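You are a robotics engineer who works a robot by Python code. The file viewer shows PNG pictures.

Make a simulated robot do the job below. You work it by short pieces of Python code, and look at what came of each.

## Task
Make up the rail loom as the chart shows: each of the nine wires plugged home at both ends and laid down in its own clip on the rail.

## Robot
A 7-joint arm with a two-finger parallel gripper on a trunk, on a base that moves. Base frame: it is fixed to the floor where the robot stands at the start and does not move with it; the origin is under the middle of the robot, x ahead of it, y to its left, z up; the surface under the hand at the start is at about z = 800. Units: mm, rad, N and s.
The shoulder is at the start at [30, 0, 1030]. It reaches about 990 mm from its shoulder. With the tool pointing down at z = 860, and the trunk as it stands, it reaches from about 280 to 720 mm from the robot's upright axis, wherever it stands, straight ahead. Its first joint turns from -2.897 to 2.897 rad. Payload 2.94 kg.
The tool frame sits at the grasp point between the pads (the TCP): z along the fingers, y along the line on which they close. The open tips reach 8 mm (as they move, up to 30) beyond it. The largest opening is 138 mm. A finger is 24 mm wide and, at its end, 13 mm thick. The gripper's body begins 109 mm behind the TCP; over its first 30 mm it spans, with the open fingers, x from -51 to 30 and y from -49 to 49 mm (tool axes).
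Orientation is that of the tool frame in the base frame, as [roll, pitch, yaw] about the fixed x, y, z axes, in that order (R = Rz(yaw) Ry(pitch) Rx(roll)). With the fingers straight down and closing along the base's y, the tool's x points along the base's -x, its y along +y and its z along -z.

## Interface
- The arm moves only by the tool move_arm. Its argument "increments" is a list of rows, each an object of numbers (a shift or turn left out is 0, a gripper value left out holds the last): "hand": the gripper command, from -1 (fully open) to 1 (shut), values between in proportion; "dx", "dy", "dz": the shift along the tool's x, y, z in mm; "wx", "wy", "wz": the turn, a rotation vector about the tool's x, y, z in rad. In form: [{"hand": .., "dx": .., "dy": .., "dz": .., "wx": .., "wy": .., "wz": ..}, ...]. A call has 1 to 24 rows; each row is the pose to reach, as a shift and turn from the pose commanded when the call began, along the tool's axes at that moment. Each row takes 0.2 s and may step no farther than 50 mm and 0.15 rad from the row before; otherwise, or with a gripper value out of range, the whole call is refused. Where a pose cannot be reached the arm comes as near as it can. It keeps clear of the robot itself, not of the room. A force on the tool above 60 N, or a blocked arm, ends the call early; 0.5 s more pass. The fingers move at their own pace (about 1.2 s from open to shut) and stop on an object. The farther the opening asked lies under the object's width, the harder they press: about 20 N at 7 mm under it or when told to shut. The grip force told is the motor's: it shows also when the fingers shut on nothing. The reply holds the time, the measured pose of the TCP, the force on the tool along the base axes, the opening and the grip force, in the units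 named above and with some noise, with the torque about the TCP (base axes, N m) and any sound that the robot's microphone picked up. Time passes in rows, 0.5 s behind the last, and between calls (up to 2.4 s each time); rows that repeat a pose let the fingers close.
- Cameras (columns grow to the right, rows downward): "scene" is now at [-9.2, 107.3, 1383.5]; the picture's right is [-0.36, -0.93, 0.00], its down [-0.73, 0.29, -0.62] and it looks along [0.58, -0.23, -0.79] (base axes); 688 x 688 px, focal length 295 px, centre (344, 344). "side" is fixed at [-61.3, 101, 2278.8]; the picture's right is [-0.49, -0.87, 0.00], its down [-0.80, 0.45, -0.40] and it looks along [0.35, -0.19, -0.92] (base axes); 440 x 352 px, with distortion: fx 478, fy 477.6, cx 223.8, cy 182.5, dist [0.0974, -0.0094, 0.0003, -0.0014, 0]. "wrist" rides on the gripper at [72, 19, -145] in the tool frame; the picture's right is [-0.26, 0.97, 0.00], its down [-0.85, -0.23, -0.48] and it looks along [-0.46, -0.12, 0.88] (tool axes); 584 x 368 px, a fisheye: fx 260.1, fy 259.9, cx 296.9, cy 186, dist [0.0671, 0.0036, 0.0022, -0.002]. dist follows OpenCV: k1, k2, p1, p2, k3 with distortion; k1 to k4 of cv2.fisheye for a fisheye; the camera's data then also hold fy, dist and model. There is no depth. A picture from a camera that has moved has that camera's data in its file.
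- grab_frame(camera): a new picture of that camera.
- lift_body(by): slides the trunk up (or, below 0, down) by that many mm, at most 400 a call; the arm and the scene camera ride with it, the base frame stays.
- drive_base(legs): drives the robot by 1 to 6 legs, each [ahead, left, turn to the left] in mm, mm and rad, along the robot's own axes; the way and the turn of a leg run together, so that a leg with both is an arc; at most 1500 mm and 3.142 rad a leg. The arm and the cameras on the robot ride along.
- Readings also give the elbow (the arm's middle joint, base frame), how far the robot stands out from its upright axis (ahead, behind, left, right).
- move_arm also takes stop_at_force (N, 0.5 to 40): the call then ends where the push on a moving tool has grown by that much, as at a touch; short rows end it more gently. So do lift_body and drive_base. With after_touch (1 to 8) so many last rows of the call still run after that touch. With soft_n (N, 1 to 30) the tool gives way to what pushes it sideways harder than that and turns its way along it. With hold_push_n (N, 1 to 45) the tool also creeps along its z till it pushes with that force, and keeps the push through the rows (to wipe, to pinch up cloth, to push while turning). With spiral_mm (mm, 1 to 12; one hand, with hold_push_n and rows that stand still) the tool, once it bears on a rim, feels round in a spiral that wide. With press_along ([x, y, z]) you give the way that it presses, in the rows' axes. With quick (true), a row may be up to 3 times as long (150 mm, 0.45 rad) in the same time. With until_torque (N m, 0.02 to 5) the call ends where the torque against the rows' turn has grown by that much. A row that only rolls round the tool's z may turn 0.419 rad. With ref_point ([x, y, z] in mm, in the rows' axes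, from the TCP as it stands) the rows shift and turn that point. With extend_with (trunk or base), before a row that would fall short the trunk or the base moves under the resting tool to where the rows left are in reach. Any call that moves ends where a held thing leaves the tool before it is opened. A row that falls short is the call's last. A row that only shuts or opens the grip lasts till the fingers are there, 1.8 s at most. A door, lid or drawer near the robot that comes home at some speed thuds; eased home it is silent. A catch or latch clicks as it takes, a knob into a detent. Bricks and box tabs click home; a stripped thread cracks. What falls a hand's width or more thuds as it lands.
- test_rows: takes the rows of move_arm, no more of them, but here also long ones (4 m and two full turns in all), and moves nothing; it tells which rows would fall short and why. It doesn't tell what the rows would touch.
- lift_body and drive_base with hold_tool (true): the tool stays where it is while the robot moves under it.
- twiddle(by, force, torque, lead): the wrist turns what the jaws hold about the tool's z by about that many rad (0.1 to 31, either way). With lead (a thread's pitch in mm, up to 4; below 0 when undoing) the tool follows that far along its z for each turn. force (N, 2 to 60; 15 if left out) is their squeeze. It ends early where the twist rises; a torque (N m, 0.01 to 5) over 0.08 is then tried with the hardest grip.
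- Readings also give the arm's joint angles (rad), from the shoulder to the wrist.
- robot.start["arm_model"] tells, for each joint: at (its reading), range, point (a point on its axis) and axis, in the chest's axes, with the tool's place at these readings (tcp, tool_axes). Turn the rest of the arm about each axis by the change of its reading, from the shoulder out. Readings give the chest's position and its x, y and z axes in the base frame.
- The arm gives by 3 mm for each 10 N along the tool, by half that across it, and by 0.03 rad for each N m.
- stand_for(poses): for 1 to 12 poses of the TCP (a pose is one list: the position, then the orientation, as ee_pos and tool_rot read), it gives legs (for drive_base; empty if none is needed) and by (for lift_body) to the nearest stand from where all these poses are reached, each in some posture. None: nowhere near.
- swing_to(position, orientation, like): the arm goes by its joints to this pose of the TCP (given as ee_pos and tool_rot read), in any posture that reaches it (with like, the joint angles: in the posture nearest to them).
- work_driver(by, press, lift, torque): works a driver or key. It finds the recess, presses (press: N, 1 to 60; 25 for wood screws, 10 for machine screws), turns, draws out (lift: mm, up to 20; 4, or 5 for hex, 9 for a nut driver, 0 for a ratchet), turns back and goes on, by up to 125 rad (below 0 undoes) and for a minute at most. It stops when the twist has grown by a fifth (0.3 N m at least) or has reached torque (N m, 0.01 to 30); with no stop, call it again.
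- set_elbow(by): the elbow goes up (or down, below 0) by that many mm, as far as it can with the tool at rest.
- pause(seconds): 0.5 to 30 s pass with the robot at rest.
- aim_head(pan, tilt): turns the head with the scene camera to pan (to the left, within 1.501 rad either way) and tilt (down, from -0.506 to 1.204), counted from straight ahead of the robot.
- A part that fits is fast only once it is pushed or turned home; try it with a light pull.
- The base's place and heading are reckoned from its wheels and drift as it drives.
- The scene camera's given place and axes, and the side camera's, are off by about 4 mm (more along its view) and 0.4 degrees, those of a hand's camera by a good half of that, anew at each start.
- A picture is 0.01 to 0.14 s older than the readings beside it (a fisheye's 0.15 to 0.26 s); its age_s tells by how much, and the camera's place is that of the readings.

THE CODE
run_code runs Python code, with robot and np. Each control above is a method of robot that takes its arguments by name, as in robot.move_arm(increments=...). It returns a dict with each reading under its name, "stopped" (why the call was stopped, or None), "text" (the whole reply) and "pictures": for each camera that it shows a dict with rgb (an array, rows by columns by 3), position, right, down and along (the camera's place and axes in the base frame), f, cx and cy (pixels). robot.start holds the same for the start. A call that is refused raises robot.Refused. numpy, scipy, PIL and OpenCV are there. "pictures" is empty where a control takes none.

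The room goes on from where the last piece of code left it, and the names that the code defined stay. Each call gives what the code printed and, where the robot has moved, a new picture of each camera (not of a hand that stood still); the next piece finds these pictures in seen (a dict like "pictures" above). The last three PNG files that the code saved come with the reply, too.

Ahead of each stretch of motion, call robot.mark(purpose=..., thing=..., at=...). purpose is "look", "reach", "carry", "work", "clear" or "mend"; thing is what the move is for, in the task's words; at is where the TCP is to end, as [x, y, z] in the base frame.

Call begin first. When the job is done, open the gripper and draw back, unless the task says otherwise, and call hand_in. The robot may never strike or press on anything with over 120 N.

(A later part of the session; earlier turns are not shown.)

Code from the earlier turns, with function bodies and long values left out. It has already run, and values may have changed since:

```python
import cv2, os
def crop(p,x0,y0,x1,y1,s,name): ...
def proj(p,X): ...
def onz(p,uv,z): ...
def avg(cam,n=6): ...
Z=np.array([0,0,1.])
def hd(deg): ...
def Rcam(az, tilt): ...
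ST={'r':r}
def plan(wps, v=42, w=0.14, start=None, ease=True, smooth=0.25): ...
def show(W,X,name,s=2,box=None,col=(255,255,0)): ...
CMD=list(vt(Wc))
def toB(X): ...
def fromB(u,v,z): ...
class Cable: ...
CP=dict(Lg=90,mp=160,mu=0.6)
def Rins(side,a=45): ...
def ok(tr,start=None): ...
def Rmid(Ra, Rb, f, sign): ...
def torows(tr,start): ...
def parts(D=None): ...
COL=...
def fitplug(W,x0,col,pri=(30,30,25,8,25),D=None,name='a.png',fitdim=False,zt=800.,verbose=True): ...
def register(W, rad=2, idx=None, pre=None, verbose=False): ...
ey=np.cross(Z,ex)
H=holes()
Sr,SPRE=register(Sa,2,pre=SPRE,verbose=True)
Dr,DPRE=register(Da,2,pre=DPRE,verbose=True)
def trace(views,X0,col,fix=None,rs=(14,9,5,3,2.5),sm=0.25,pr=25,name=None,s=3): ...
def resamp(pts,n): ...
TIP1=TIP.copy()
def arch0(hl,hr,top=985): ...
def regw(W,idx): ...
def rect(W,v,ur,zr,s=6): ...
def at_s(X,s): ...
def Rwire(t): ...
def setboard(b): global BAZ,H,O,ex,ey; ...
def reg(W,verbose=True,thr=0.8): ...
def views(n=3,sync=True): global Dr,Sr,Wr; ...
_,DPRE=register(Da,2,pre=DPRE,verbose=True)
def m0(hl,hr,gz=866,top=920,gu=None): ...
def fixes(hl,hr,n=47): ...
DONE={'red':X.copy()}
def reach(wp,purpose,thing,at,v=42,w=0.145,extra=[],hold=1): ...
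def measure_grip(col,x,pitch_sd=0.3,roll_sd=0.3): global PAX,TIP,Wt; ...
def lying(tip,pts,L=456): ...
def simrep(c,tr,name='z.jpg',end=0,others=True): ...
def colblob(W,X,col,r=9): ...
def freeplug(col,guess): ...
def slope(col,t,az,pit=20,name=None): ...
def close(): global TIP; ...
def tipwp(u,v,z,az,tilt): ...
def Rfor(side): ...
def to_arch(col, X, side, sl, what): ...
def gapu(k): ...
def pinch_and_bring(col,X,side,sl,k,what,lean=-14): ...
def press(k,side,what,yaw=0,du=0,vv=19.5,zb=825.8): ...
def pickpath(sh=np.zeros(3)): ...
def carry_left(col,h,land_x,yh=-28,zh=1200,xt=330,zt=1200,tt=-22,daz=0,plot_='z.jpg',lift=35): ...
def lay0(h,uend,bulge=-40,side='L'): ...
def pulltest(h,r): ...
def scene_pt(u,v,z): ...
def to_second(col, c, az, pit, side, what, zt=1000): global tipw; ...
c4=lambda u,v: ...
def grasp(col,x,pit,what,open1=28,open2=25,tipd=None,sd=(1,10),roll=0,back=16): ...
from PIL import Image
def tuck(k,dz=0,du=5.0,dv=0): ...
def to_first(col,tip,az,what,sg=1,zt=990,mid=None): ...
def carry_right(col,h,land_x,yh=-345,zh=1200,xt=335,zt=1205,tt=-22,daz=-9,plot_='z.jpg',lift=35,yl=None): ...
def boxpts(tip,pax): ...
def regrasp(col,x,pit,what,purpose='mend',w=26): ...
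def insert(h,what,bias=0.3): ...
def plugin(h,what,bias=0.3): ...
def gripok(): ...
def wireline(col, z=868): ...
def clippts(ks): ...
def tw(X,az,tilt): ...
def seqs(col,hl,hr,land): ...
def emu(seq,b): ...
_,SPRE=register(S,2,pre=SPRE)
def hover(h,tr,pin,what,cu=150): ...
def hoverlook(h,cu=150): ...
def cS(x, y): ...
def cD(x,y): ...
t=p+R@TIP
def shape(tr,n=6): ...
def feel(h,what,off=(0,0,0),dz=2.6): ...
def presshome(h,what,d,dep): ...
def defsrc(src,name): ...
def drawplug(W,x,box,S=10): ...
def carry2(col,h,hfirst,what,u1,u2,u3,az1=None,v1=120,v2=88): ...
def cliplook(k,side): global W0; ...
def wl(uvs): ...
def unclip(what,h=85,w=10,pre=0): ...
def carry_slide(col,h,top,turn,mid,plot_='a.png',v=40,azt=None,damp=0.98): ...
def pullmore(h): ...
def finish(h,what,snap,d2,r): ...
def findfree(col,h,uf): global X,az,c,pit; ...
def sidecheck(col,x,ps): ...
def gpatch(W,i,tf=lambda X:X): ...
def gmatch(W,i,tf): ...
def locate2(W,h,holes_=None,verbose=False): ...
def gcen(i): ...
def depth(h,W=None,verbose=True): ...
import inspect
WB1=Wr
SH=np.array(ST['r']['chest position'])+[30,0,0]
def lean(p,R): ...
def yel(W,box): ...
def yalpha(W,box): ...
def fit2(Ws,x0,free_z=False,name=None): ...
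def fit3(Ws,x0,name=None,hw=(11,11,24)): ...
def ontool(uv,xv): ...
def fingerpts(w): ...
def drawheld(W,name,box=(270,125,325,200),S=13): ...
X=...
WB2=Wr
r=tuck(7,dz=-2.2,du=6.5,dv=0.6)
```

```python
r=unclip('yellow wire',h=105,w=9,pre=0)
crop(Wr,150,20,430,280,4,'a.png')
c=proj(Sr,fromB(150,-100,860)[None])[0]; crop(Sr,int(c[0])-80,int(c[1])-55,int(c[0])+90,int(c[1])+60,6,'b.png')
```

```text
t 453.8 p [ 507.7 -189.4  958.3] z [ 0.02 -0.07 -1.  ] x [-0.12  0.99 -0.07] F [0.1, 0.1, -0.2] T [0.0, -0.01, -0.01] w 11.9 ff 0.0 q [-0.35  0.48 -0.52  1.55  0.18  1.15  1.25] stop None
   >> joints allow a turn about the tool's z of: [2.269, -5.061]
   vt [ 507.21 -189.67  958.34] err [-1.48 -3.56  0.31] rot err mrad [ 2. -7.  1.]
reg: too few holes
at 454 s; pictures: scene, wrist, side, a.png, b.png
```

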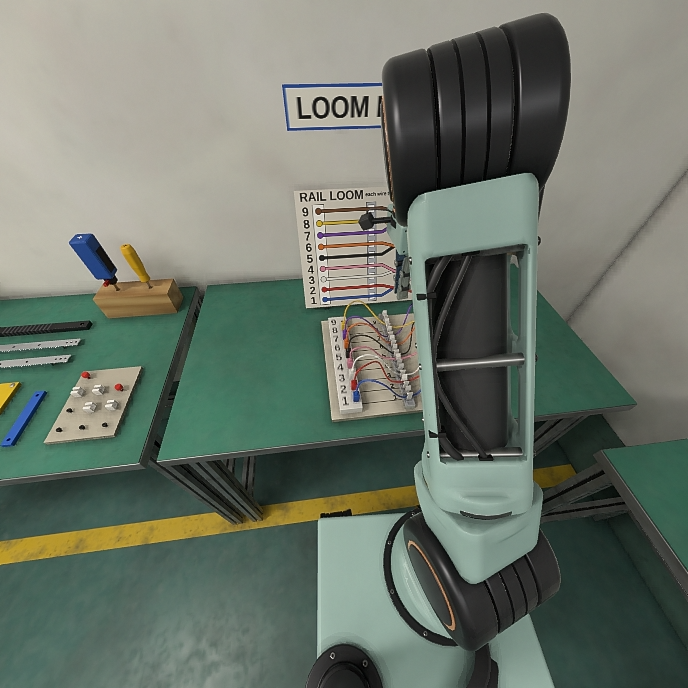

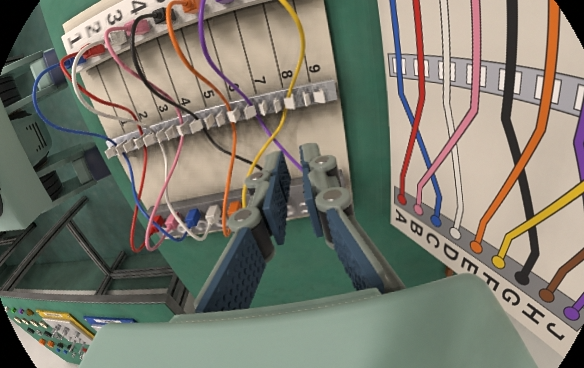

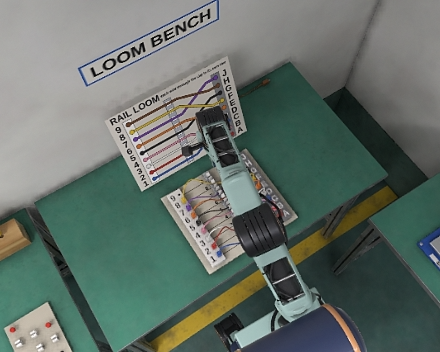

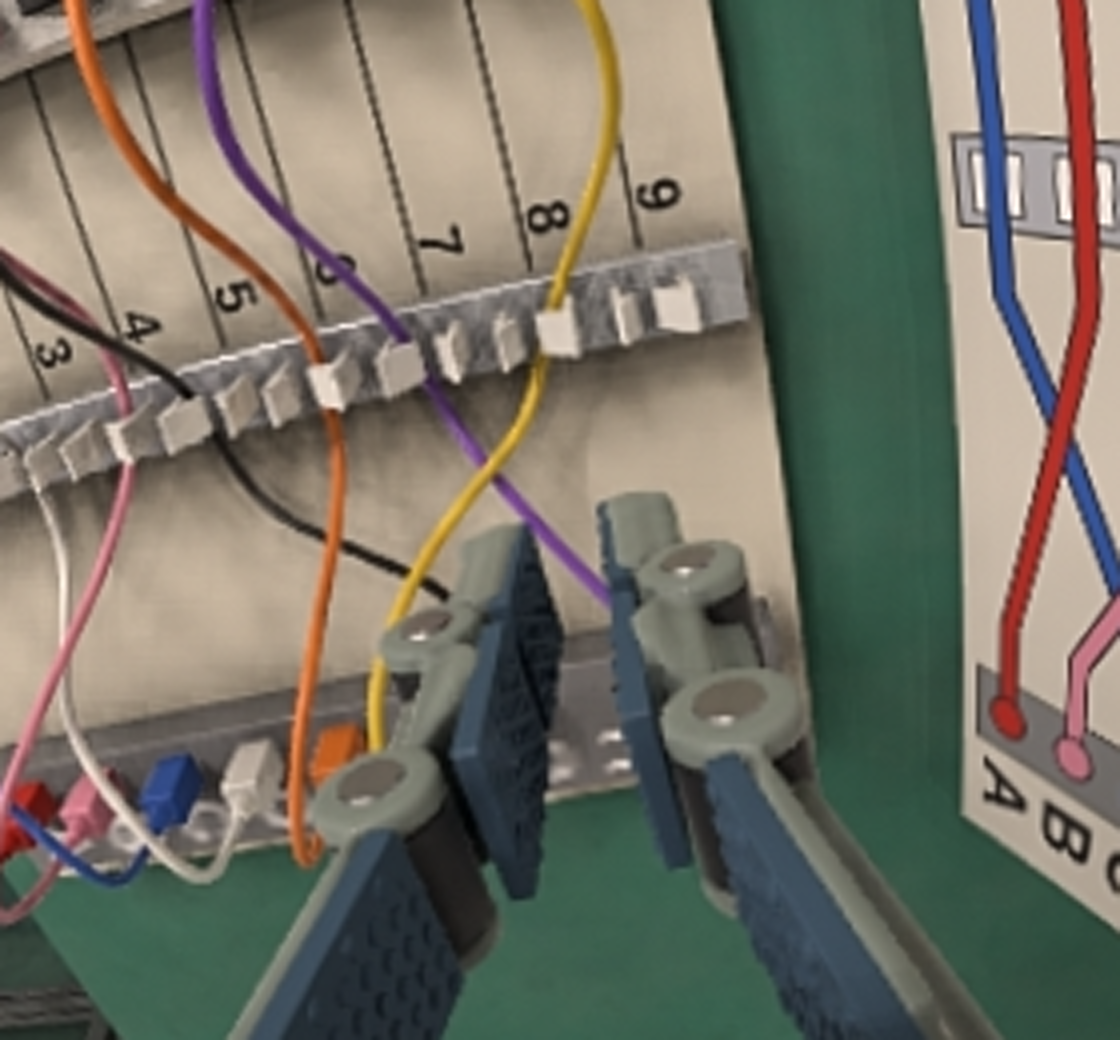

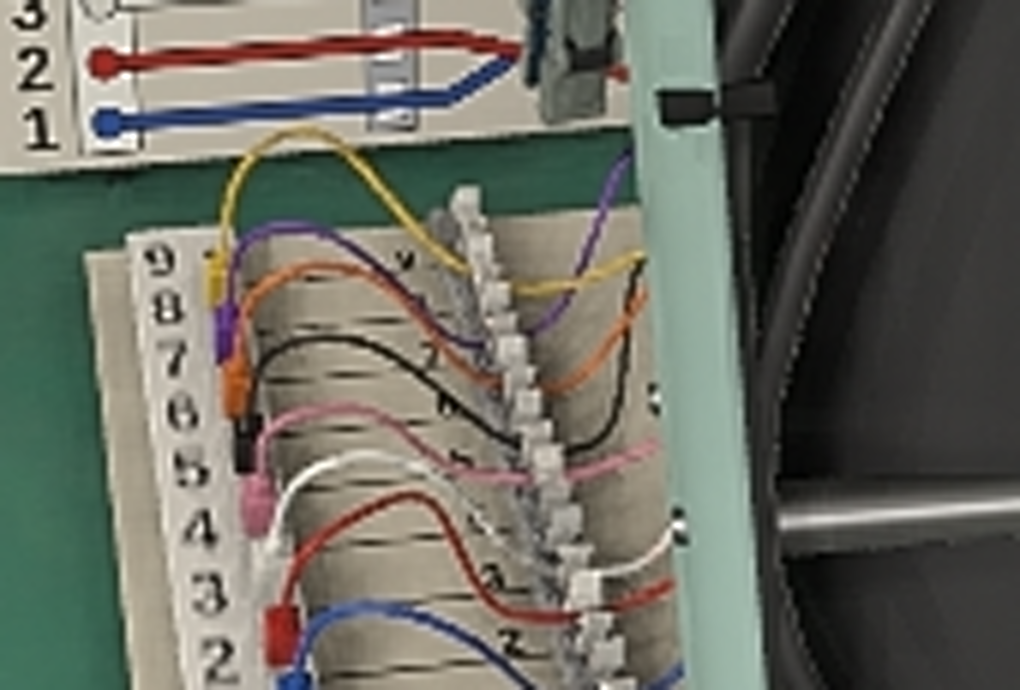

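```python
X0=resamp([H[7]-9*Z,H[7]+12*Z,H[7]+33*Z,fromB(213,-5,893),fromB(228,-35,905),fromB(230,-75,865),fromB(214,-115,832),fromB(190,-155,845),fromB(160,-185,880),fromB(150,-220,895),H[14]+33*Z,H[14]+12*Z,H[14]-9*Z],47)
X,cnt=trace([Sr,Dr,Wr],X0,'yellow2',fix=fixes(7,14),name=None); print(toB(X)[::2].round().tolist()); DONE['yellow']=X
S8,_=register(avg('scene',12),2,pre=SPRE); D8,_=register(avg('side',16),2,pre=DPRE)
crop(D8,225,50,325,130,10,'a.png'); crop(WB1,0,40,220,260,5,'b.png'); crop(WB2,470,180,584,290,8,'c.png')
print(COL.get('brown'))
```

```text
[[210.0, 0.0, 822.0], [210.0, -0.0, 842.0], [210.0, -1.0, 861.0], [211.0, -2.0, 881.0], [217.0, -9.0, 898.0], [227.0, -23.0, 905.0], [235.0, -40.0, 902.0], [239.0, -55.0, 890.0], [238.0, -67.0, 874.0], [233.0, -79.0, 858.0], [227.0, -92.0, 844.0], [219.0, -107.0, 833.0], [210.0, -123.0, 830.0], [201.0, -136.0, 835.0], [190.0, -147.0, 846.0], [178.0, -155.0, 860.0], [167.0, -163.0, 875.0], [159.0, -176.0, 889.0], [154.0, -193.0, 899.0], [150.0, -214.0, 902.0], [150.0, -226.0, 884.0], [150.0, -230.0, 863.0], [150.0, -230.0, 842.0], [150.0, -230.0, 822.0]]
(100, 55, 30)
at 454 s; pictures: a.png, b.png, c.png
```

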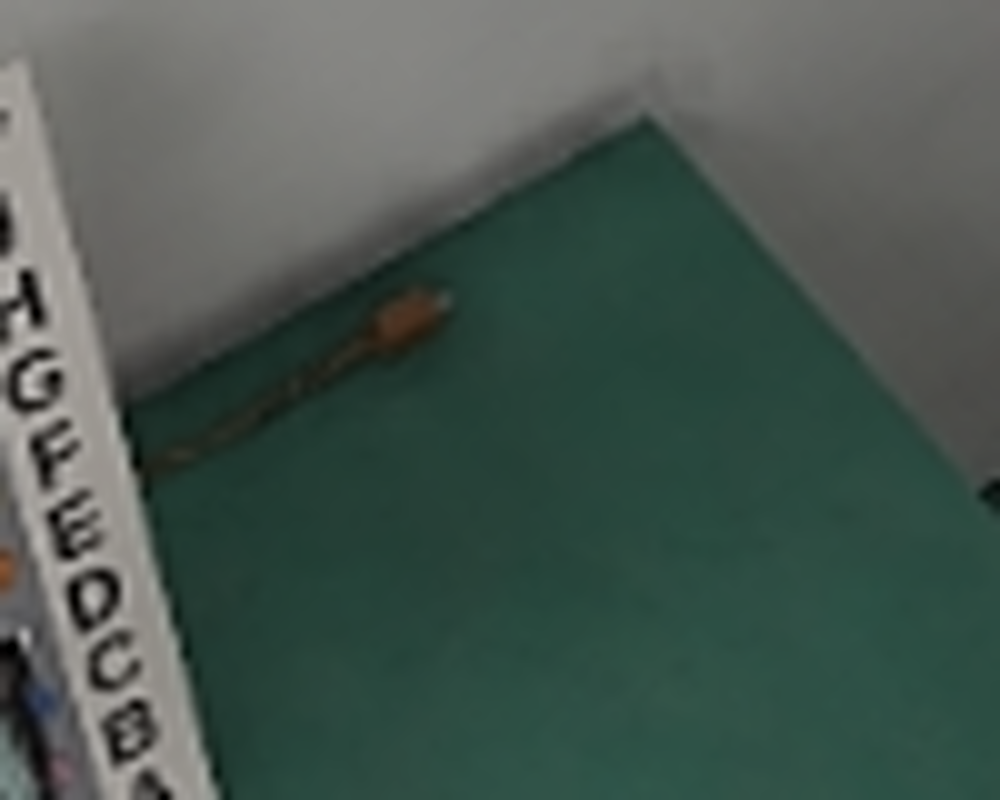

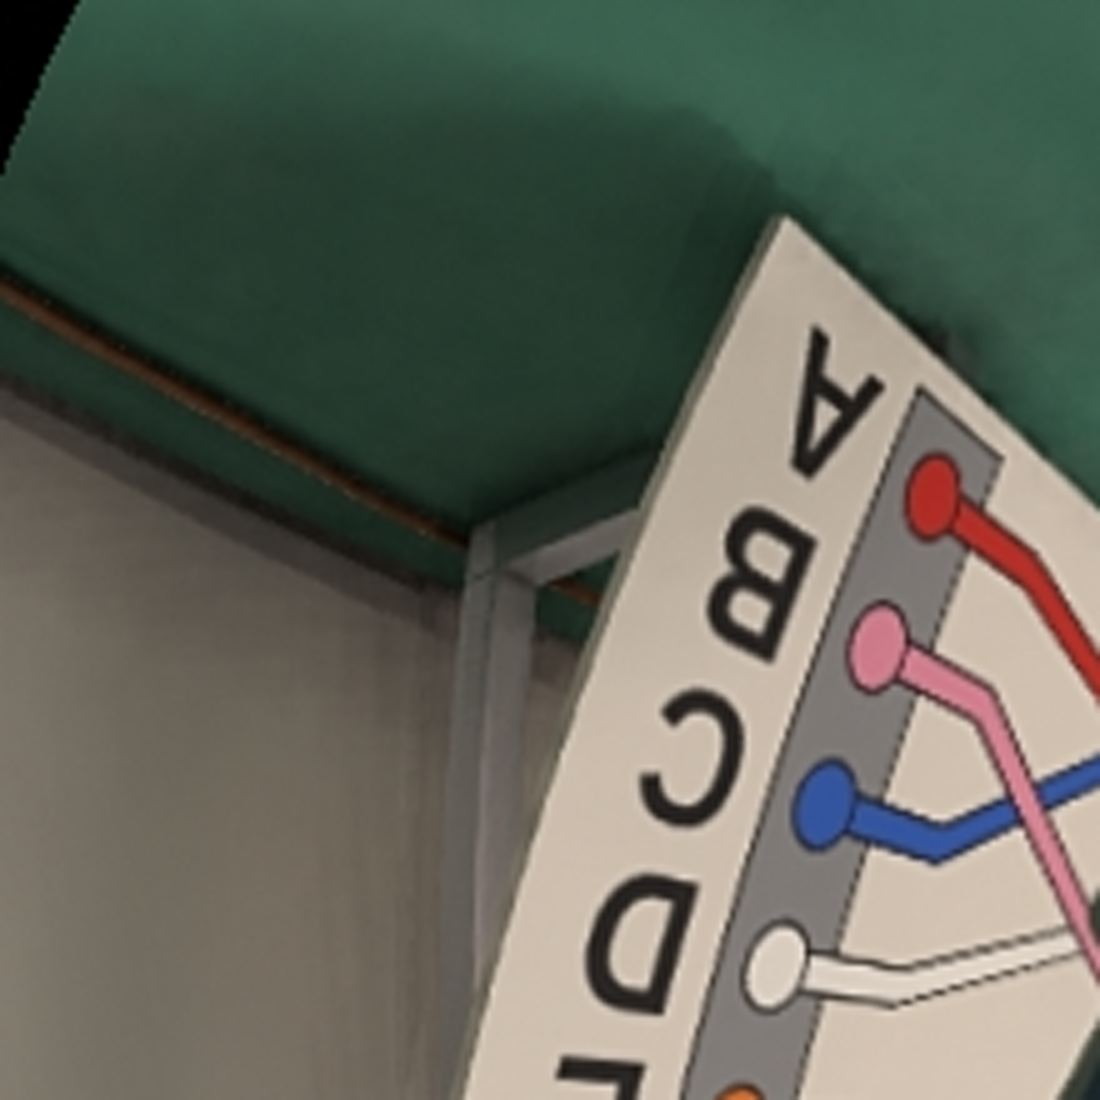

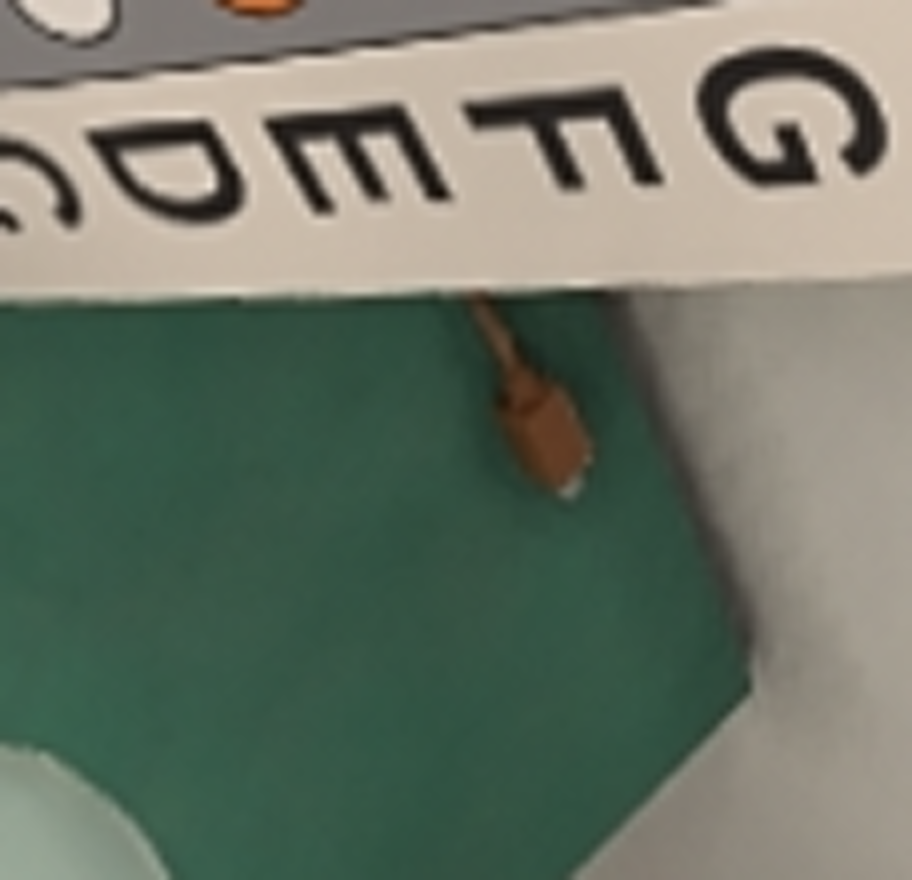

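```python
f=lambda W,uv,z:onz(W,np.array(uv,float),z).round(0)
print('foot rear',f(WB1,(93.6,145.2),800),f(WB1,(99,144),800),'foot front side',f(WB1,(131,128),800))
print('wire',[f(WB1,uv,802) for uv in ((1,97.2),(30,114),(60,131),(90,147),(114,158))])
print('table back edge',[f(WB1,uv,800) for uv in ((1,115),(40,136),(80,156))])
print('chart corner',f(WB1,(156.5,82.5),815))
print('side: corner',f(D8,(225+64.5,50+11),800),'back edge',f(D8,(225+13,50+40),800),'right edge',f(D8,(225+97.5,50+49),800))
print('side: plug',f(D8,(225+44.7,50+29.4),806.5),f(D8,(225+37.3,50+32.3),806.5),'wire',[f(D8,(225+a/10-.45,50+b/10-.45),802) for a,b in ((340,352),(280,395),(220,437),(160,462))])
print('WB2 plug',f(WB2,(470+570/8-.44,180+495/8-.44),806.5),f(WB2,(470+520/8-.44,180+375/8-.44),806.5),f(WB2,(470+478/8-.44,180+297/8-.44),802),'corner',f(WB2,(470+752/8-.44,180+688/8-.44),800))
print('floor corner',f(D8,(345,87.7),0), f(D8,(326,98),0), f(D8,(417,174),0))
crop(D8,200,0,440,200,5,'a.png'); crop(S8,380,130,688,480,3.5,'b.png')
```

```text
foot rear [ 760. -309.  800.] [ 752. -307.  800.] foot front side [ 700. -314.  800.]
wire [array([ 766., -422.,  802.]), array([ 765., -390.,  802.]), array([ 765., -353.,  802.]), array([ 763., -311.,  802.]), array([ 760., -274.,  802.])]
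table back edge [array([ 795., -406.,  800.]), array([ 795., -358.,  800.]), array([ 794., -300.,  800.])]
chart corner [ 629. -372.  815.]
side: corner [ 816. -664.  800.] back edge [ 798. -432.  800.] right edge [ 615. -679.  800.]
side: plug [ 778. -554.  806.] [ 780. -524.  806.] wire [array([ 780., -508.,  802.]), array([ 775., -480.,  802.]), array([ 770., -451.,  802.]), array([ 771., -427.,  802.])]
WB2 plug [ 778. -557.  806.] [ 777. -518.  806.] [ 777. -497.  802.] corner [ 816. -667.  800.]
floor corner [  982. -1251.     0.] [  977. -1121.     0.] [  363. -1268.     0.]
at 454 s; pictures: a.png, b.png
```

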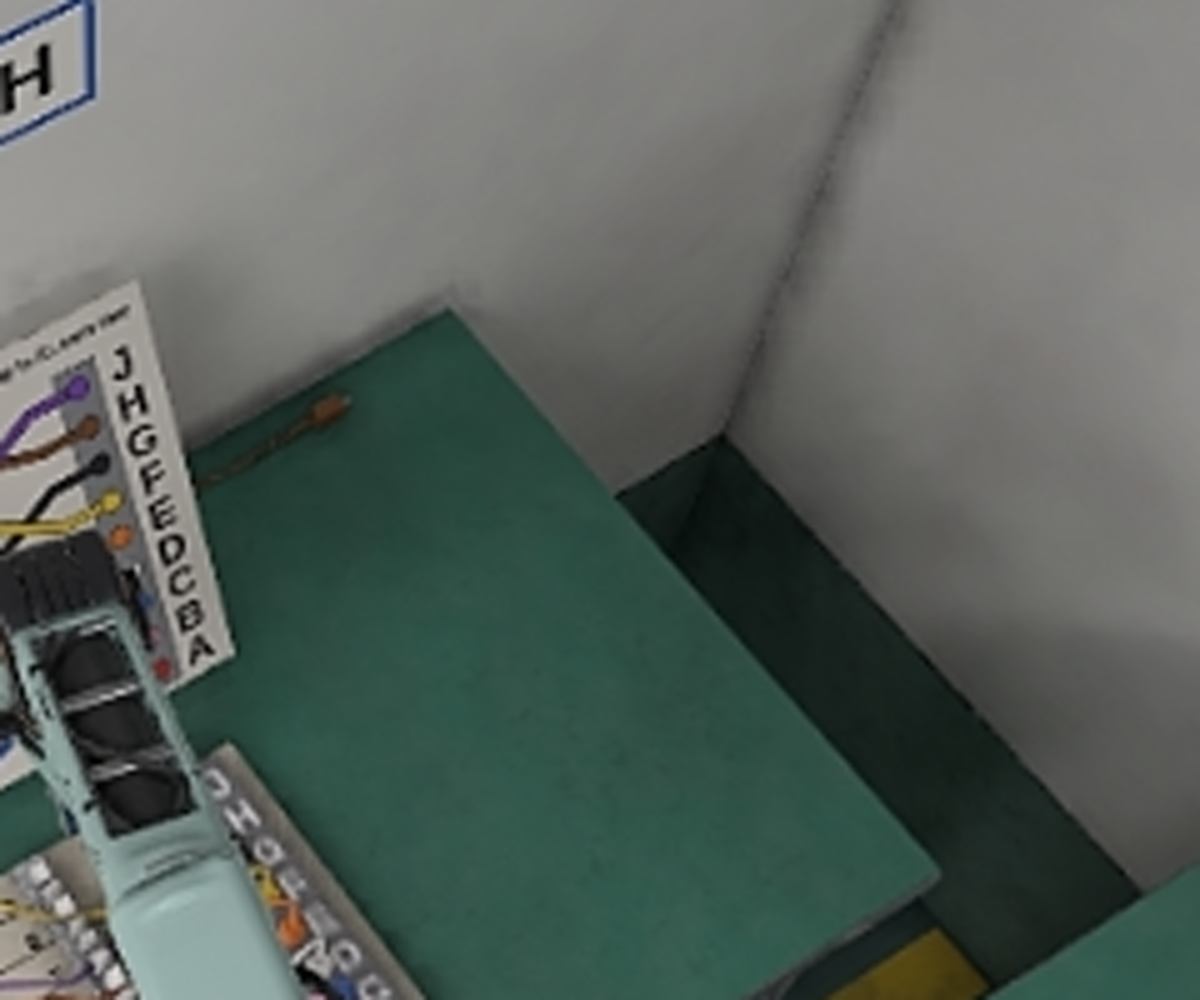

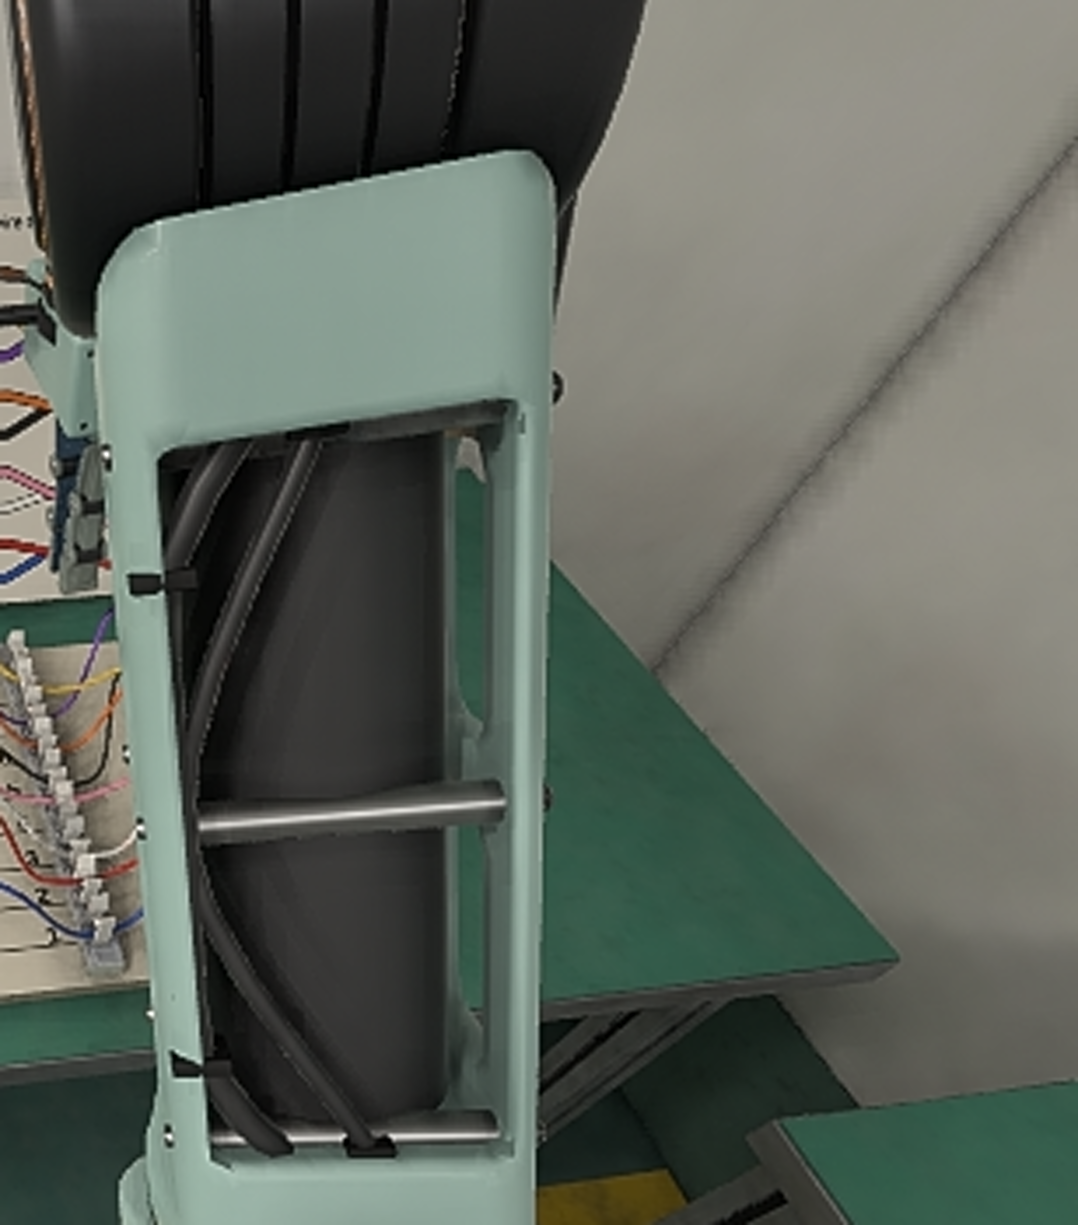

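```python
CH=np.array([[592,49,815],[628,-372,815],[752,-361,1088],[716,60,1088]],float)
gg=np.array([CH[0]+(CH[1]-CH[0])*a+(CH[3]-CH[0])*b for a in np.linspace(0,1,60) for b in np.linspace(0,1,40)])
def elbowup(p,R):
    w=p-272*R[:,2]; d=w-SH; D=np.linalg.norm(d); e=d/D; a=(361.7**2+D*D-351.6**2)/(2*D); n=Z-e*(e@Z); n/=np.linalg.norm(n); return SH+e*a+n*np.sqrt(max(361.7**2-a*a,0)),w,D
def chartgap(p,R):
    el,w,D=elbowup(p,R); S=[([0,0,20],35),([0,0,-40],45),([0,0,-110],62),([0,0,-160],62),([0,0,-220],55),([0,0,-272],65),([72,19,-145],32)]
    g=[np.linalg.norm(gg-(p+R@np.array(a,float)),axis=1).min()-r for a,r in S]+[np.linalg.norm(gg-(w+(el-w)*f),axis=1).min()-60 for f in (0.25,0.5)]
    return min(g),D
bc=np.array([778,-535,806.5])
for az_ in (312,318,322,328):
    Rg=Rcam(az_,45); pg=bc+21*hd(az_)-Rg@TIP1; print(az_,pg.round(),np.round(chartgap(pg,Rg)))
az_=320; Rg=Rcam(az_,45); pg=bc+21*hd(az_)-Rg@TIP1; Rp=Rcam(az_,45); pre=pg+40*Z-6*hd(az_); Ra=CMD[1]
wp=[(np.array([512,-235,992.]),Rmid(Ra,Rp,0.18,-1),20),(np.array([570,-390,1005.]),Rmid(Ra,Rp,0.55,-1),34),(np.array([690,-490,940.]),Rmid(Ra,Rp,0.88,-1),44),(pre,Rp,46)]
tr=plan(wp,start=tuple(CMD),v=42,w=0.145); print(len(tr),[tuple(np.round(chartgap(p,R)).astype(int).tolist()) for p,R,w in tr[::3]]); print(ok(tr+[(pg,Rg,44)]))
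print(ST['r']['stands out'])
```

```text
312 [ 764. -520.  831.] [  2. 683.]
318 [ 762. -522.  831.] [ 18. 674.]
322 [ 761. -523.  831.] [ 25. 669.]
328 [ 760. -525.  831.] [ 38. 664.]
29 [(112, 554), (121, 550), (123, 545), (116, 548), (103, 554), (86, 562), (74, 579), (68, 597), (51, 620), (27, 658)]
(True, 'every row is in reach')
[599.0, 283.0, 283.0, 283.0]
at 454 s; pictures: scene, wrist, side
```

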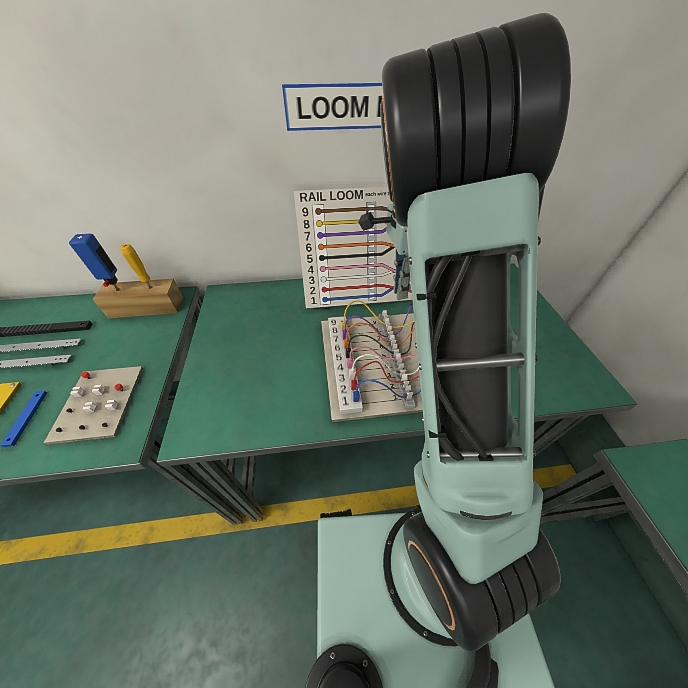

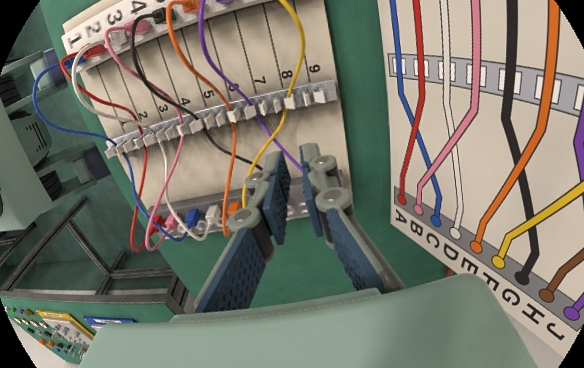

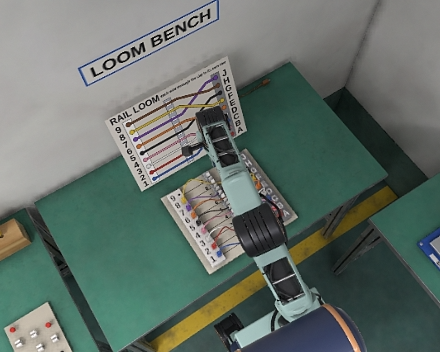

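```python
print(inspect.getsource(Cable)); print(CP)
az_=323; Rg=Rcam(az_,45); pg=bc+21*hd(az_)-Rg@TIP1; pre=pg+40*Z-6*hd(az_); Ra=CMD[1]
wpa=[(np.array([512,-235,992.]),Rmid(Ra,Rg,0.18,-1),20),(np.array([570,-390,1005.]),Rmid(Ra,Rg,0.55,-1),34),(np.array([690,-492,940.]),Rmid(Ra,Rg,0.88,-1),44),(pre,Rg,46)]
tra=plan(wpa,start=tuple(CMD),v=42,w=0.145)
def outpath(p0,R0,TIP_):
    Rf=Rins('L'); pin=H[8]-Rf@TIP_; K3=Rcam(312,75); K5=Rcam(170,-28)
    w1=[(p0+[10,-32,50],Rcam(321,54)),(np.array([795,-612,1000.]),Rcam(318,72)),(np.array([785,-640,1105.]),K3)]
    w2=[(np.array([660,-595,1135.]),Rmid(K3,K5,0.5,1)),(np.array([555,-475,1152.]),K5),(np.array([562,-335,1161.]),Rcam(104,-29)),(np.array([548,-190,1090.]),Rcam(97,-37)),(pin+np.array([6,-8,88]),Rf),(pin+np.array([0,0,15]),Rf)]
    return w1,w2,pin
w1,w2,pin=outpath(pg,Rg,TIP1)
trb=plan(w1+w2,start=(pg,Rg),v=38,w=0.135); print(len(trb),[tuple(np.round(chartgap(p,R)).astype(int).tolist()) for p,R,w in trb[::2]])
t=tra[::-1][::6][::-1]+[(pg,Rg,30)]+trb[::-1][::3][::-1]; print(len(t)); r=robot.test_rows(increments=torows(t,tuple(CMD))); print(r['text'])
```

```text
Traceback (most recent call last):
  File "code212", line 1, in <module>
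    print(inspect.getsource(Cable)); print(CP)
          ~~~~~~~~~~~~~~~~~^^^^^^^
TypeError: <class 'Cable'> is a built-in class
at 454 s; pictures: none, as the robot has not moved
```

```python
print(CP)
az_=323; Rg=Rcam(az_,45); pg=bc+21*hd(az_)-Rg@TIP1; pre=pg+40*Z-6*hd(az_); Ra=CMD[1]
wpa=[(np.array([512,-235,992.]),Rmid(Ra,Rg,0.18,-1),20),(np.array([570,-390,1005.]),Rmid(Ra,Rg,0.55,-1),34),(np.array([690,-492,940.]),Rmid(Ra,Rg,0.88,-1),44),(pre,Rg,46)]
tra=plan(wpa,start=tuple(CMD),v=42,w=0.145)
def outpath(p0,R0,TIP_):
    Rf=Rins('L'); pin=H[8]-Rf@TIP_; K3=Rcam(312,75); K5=Rcam(170,-28)
    w1=[(p0+[10,-32,50],Rcam(321,54)),(np.array([795,-612,1000.]),Rcam(318,72)),(np.array([785,-640,1105.]),K3)]
    w2=[(np.array([660,-595,1135.]),Rmid(K3,K5,0.5,1)),(np.array([555,-475,1152.]),K5),(np.array([562,-335,1161.]),Rcam(104,-29)),(np.array([548,-190,1090.]),Rcam(97,-37)),(pin+np.array([6,-8,88]),Rf),(pin+np.array([0,0,15]),Rf)]
    return w1,w2,pin
w1,w2,pin=outpath(pg,Rg,TIP1)
trb=plan(w1+w2,start=(pg,Rg),v=38,w=0.135); print(len(trb),[tuple(np.round(chartgap(p,R)).astype(int).tolist()) for p,R,w in trb[::2]])
t=tra[::-1][::6][::-1]+[(pg,Rg,30)]+trb[::-1][::3][::-1]; print(len(t)); r=robot.test_rows(increments=torows(t,tuple(CMD))); print(r['text'])
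```

```text
{'Lg': 90, 'mp': 160, 'mu': 0.6}
51 [(34, 666), (61, 667), (82, 677), (104, 689), (125, 702), (141, 703), (158, 697), (176, 686), (191, 672), (207, 659), (212, 658), (212, 656), (207, 653), (201, 648), (192, 645), (181, 634), (171, 625), (163, 629), (158, 643), (155, 656), (144, 635), (130, 622), (116, 619), (100, 624), (78, 623), (58, 614)]
23
every row is in reach
at 454 s; pictures: scene, wrist, side
```

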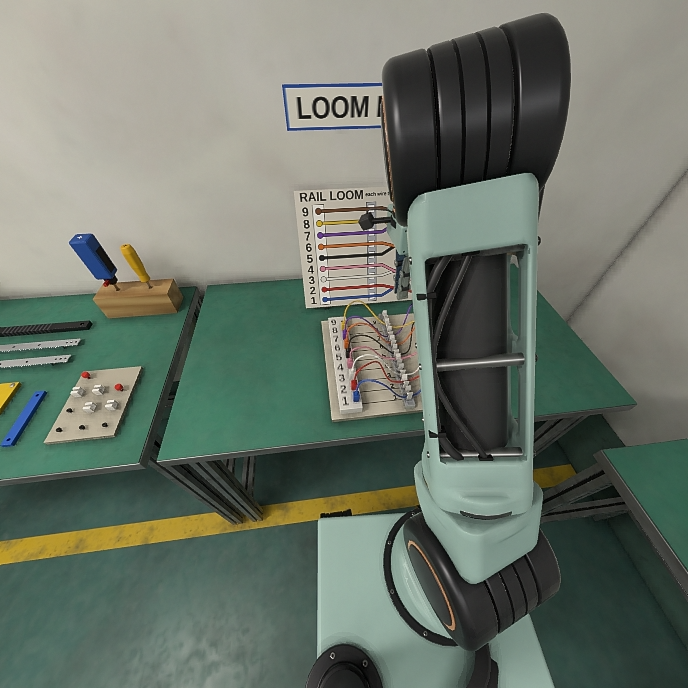

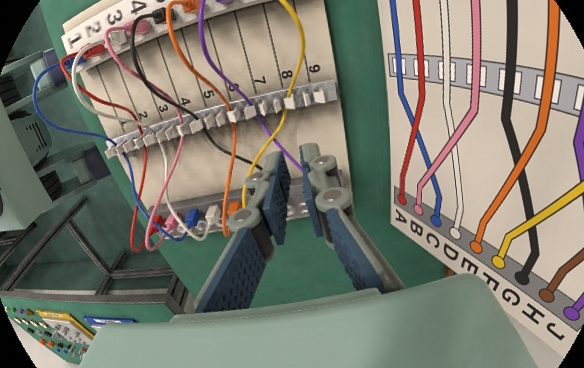

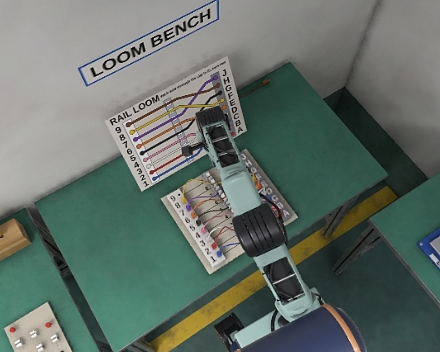

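```python
def simbrown(p0,R0,TIP_,PAX_,tr,name='a.png',mu=None,pts=None):
    tip=p0+R0@TIP_; a=R0@PAX_
    X=lying(tip,pts or [(tip-42*a)[:2],(765,-495),(768,-451),(766,-422),(765,-353),(763,-311),(760,-274),(752,-180),(748,-100),(745,-50)])
    c_=Cable(X,**dict(CP,mu=mu or CP['mu'])); c_.damp=0.98; log=[c_.x.copy()]; c_.follow((p0,R0),tr,TIP_,PAX_,end=0,log=log); log.append(c_.x.copy()); n=len(log)
    print(' tip track',[tuple(int(q) for q in (x[-1][0],x[-1][1],x[-1][2]-800)) for x in log[::2]])
    print(' x at the post',[int(np.interp(-303,x[:,1][4:],x[:,0][4:])) for x in log[:16] if x[-1][1]>-303])
    b=toB(c_.x); print(' end',b[-3].round(),[ (v,np.interp(v,b[8:,1][::-1],b[8:,0][::-1]).round()) for v in (-50,-115,-230)])
    Hh,Ww=900,1100; im=np.full((Hh,Ww,3),255,np.uint8); T=lambda P:np.c_[(150-P[:,1])*1.25,(900-P[:,0])*1.25].round().astype(np.int32)
    cv2.polylines(im,[T(CH)],True,(0,0,0),1); cv2.polylines(im,[T(np.array([[630,-320],[759,-309],[758,-297],[629,-308.]]))],True,(0,0,0),2)
    cv2.polylines(im,[T(np.array([[760,150],[816,-666],[240,-705.]]))],False,(0,140,0),2); cv2.polylines(im,[T(np.array([fromB(u,v,800) for u,v in ((-30,54),(269,54),(269,-284),(-30,-284))]))],True,(130,130,130),1)
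    for w in DONE.values(): cv2.polylines(im,[T(w)],False,(200,150,0),2)
    for i in list(range(0,n-1,2))+[n-1]:
        col=(int(255*i/n),0,int(255*(1-i/n))); cv2.polylines(im,[T(log[i])],False,col,1); cv2.circle(im,tuple(T(log[i])[-3].tolist()),4,col,-1)
    Image.fromarray(im).save(name); return log
lg=simbrown(pg,Rg,TIP1,np.array([.707,0,.707]),trb); lg=simbrown(pg,Rg,TIP1,np.array([.707,0,.707]),trb,'b.png',mu=0.3)
```

```text
tip track [(748, -115, 6), (751, -151, 7), (747, -212, 7), (749, -278, 6), (754, -346, 4), (756, -372, 3), (756, -373, 2), (757, -373, 2), (759, -373, 2), (760, -374, 1), (760, -375, 1), (760, -375, 1), (753, -383, 1), (744, -391, 1), (733, -399, 1), (725, -405, 1), (721, -409, 1), (717, -412, 1), (706, -419, 1), (691, -424, 1), (675, -424, 1), (675, -424, 1), (675, -424, 1), (663, -401, 2), (656, -385, 4), (655, -385, 7), (656, -385, 7)]
 x at the post [762, 747, 743, 745, 749, 750, 751]
 end [ 343. -323.  806.] [(-50, np.float64(261.0)), (-115, np.float64(284.0)), (-230, np.float64(315.0))]
 tip track [(748, -115, 6), (750, -155, 7), (740, -217, 7), (741, -290, 7), (746, -355, 5), (750, -391, 4), (750, -391, 4), (751, -391, 3), (753, -392, 3), (755, -393, 2), (755, -394, 1), (755, -394, 0), (755, -394, 1), (745, -402, 1), (734, -408, 1), (723, -416, 1), (716, -423, 1), (713, -426, 1), (697, -435, 1), (677, -440, 1), (656, -437, 1), (656, -437, 1), (653, -431, 1), (641, -404, 2), (633, -384, 5), (633, -384, 7), (629, -391, 7)]
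 x at the post [762, 733, 734, 738, 741, 742, 742]
 end [ 321. -326.  806.] [(-50, np.float64(277.0)), (-115, np.float64(310.0)), (-230, np.float64(317.0))]
at 454 s; pictures: a.png, b.png
```

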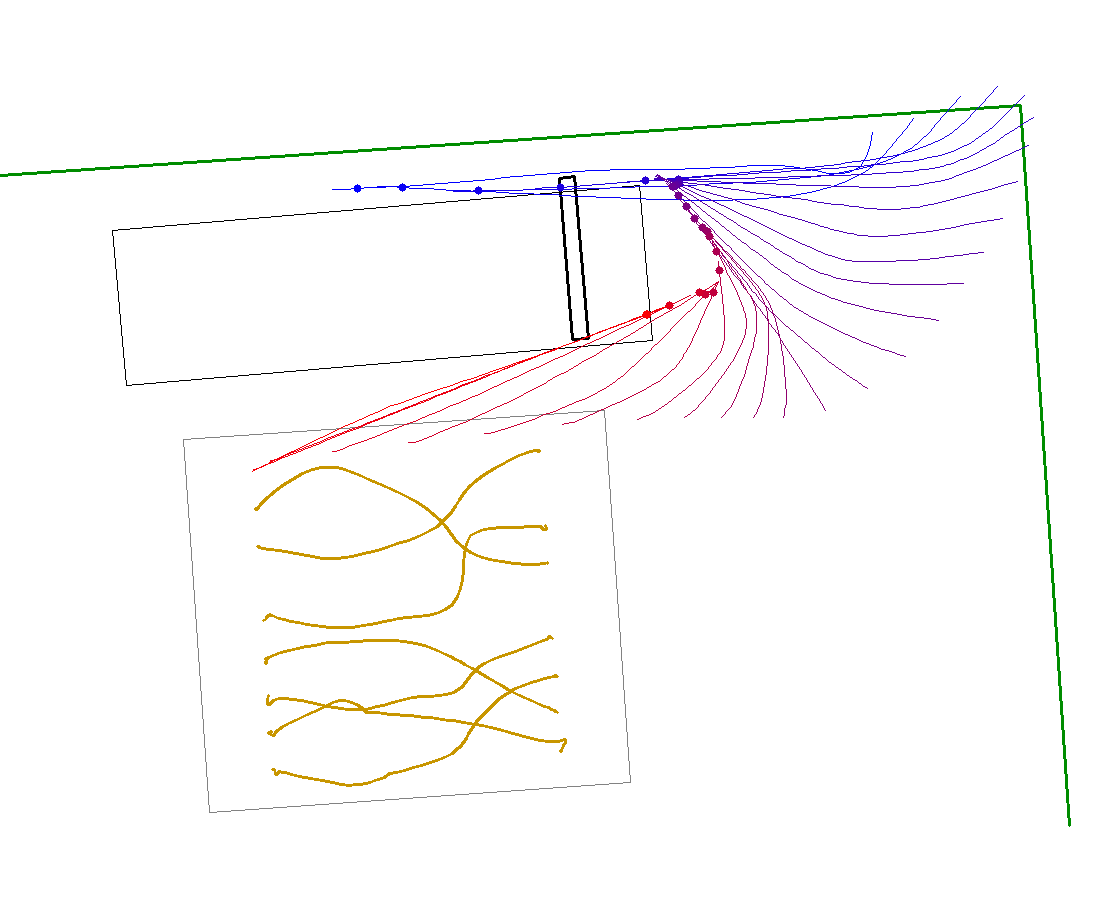

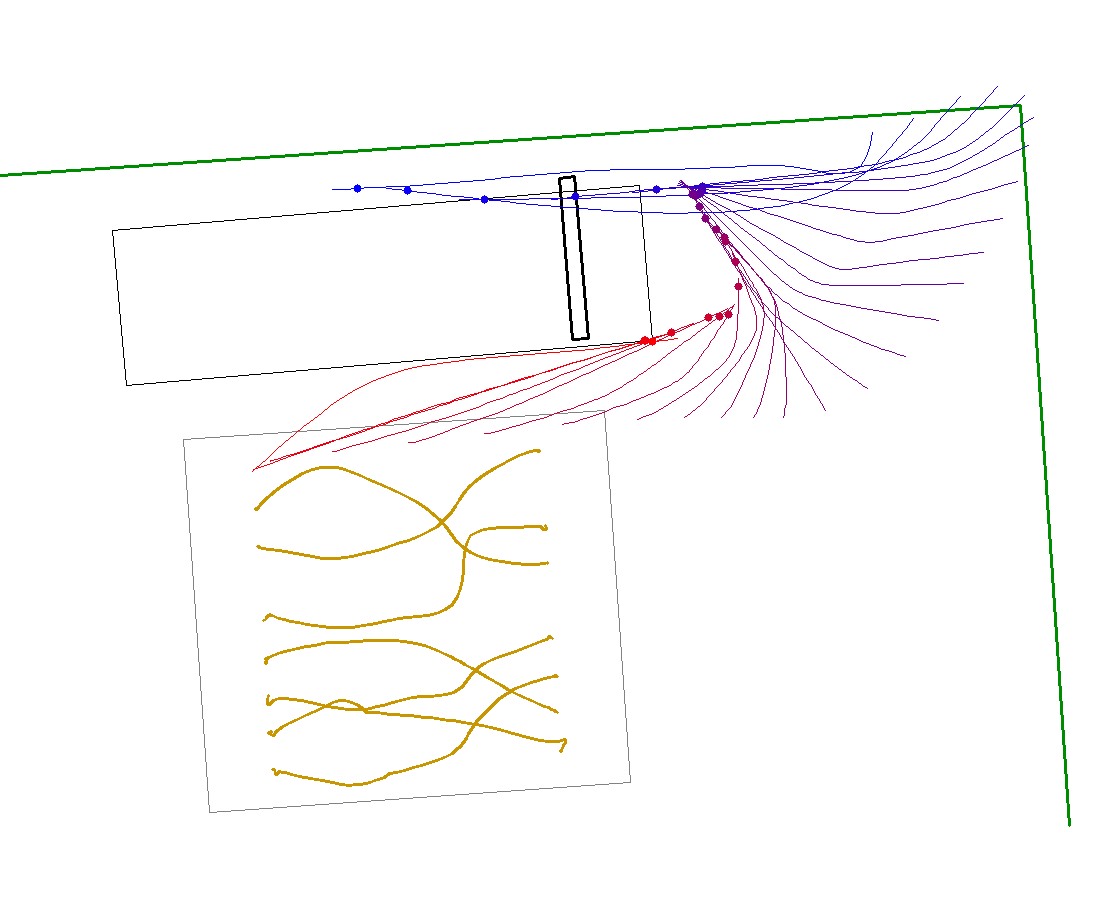

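```python
print([int(chartgap(p,R)[0]) for p,R,w in tra[-6:]])
r=reach(wpa,'reach','brown wire, near plug',pg,extra=[(pg,Rg,44)])
if r:
    print(r['elbow']); views(); crop(Wr,200,70,400,290,5,'a.png'); crop(Dr,200,40,340,170,7,'c.png')
    out=fitplug(Wr,[778,-556,269,0,0],'brown',pri=(30,30,25,0.3,0.3),name='b.png')
```

```text
[62, 55, 47, 41, 34, 30]
t 460.8 p [ 752.1 -518.   868.7] z [ 0.56 -0.43 -0.71] x [ 0.57 -0.43  0.7 ] F [-0.1, 0.1, -0.5] T [-0.01, 0.02, 0.0] w 45.2 ff 0.0 q [ 0.42  1.04  0.1   0.96 -0.63  0.45 -2.43] stop None
   >> joints allow a turn about the tool's z of: [6.283, -0.698]
   vt [ 752.52 -516.9   868.86] err [-3.9   2.67 -2.39] rot err mrad [ 1.  9. -7.]
[290.0, -286.4, 1177.5]
reg: too few holes
plug tip [ 777.57 -557.59  806.45] az,pitch,roll [274.1    0.26   2.67] dims [] cost 0.46
at 461 s; pictures: scene, wrist, side, a.png, c.png, b.png
```

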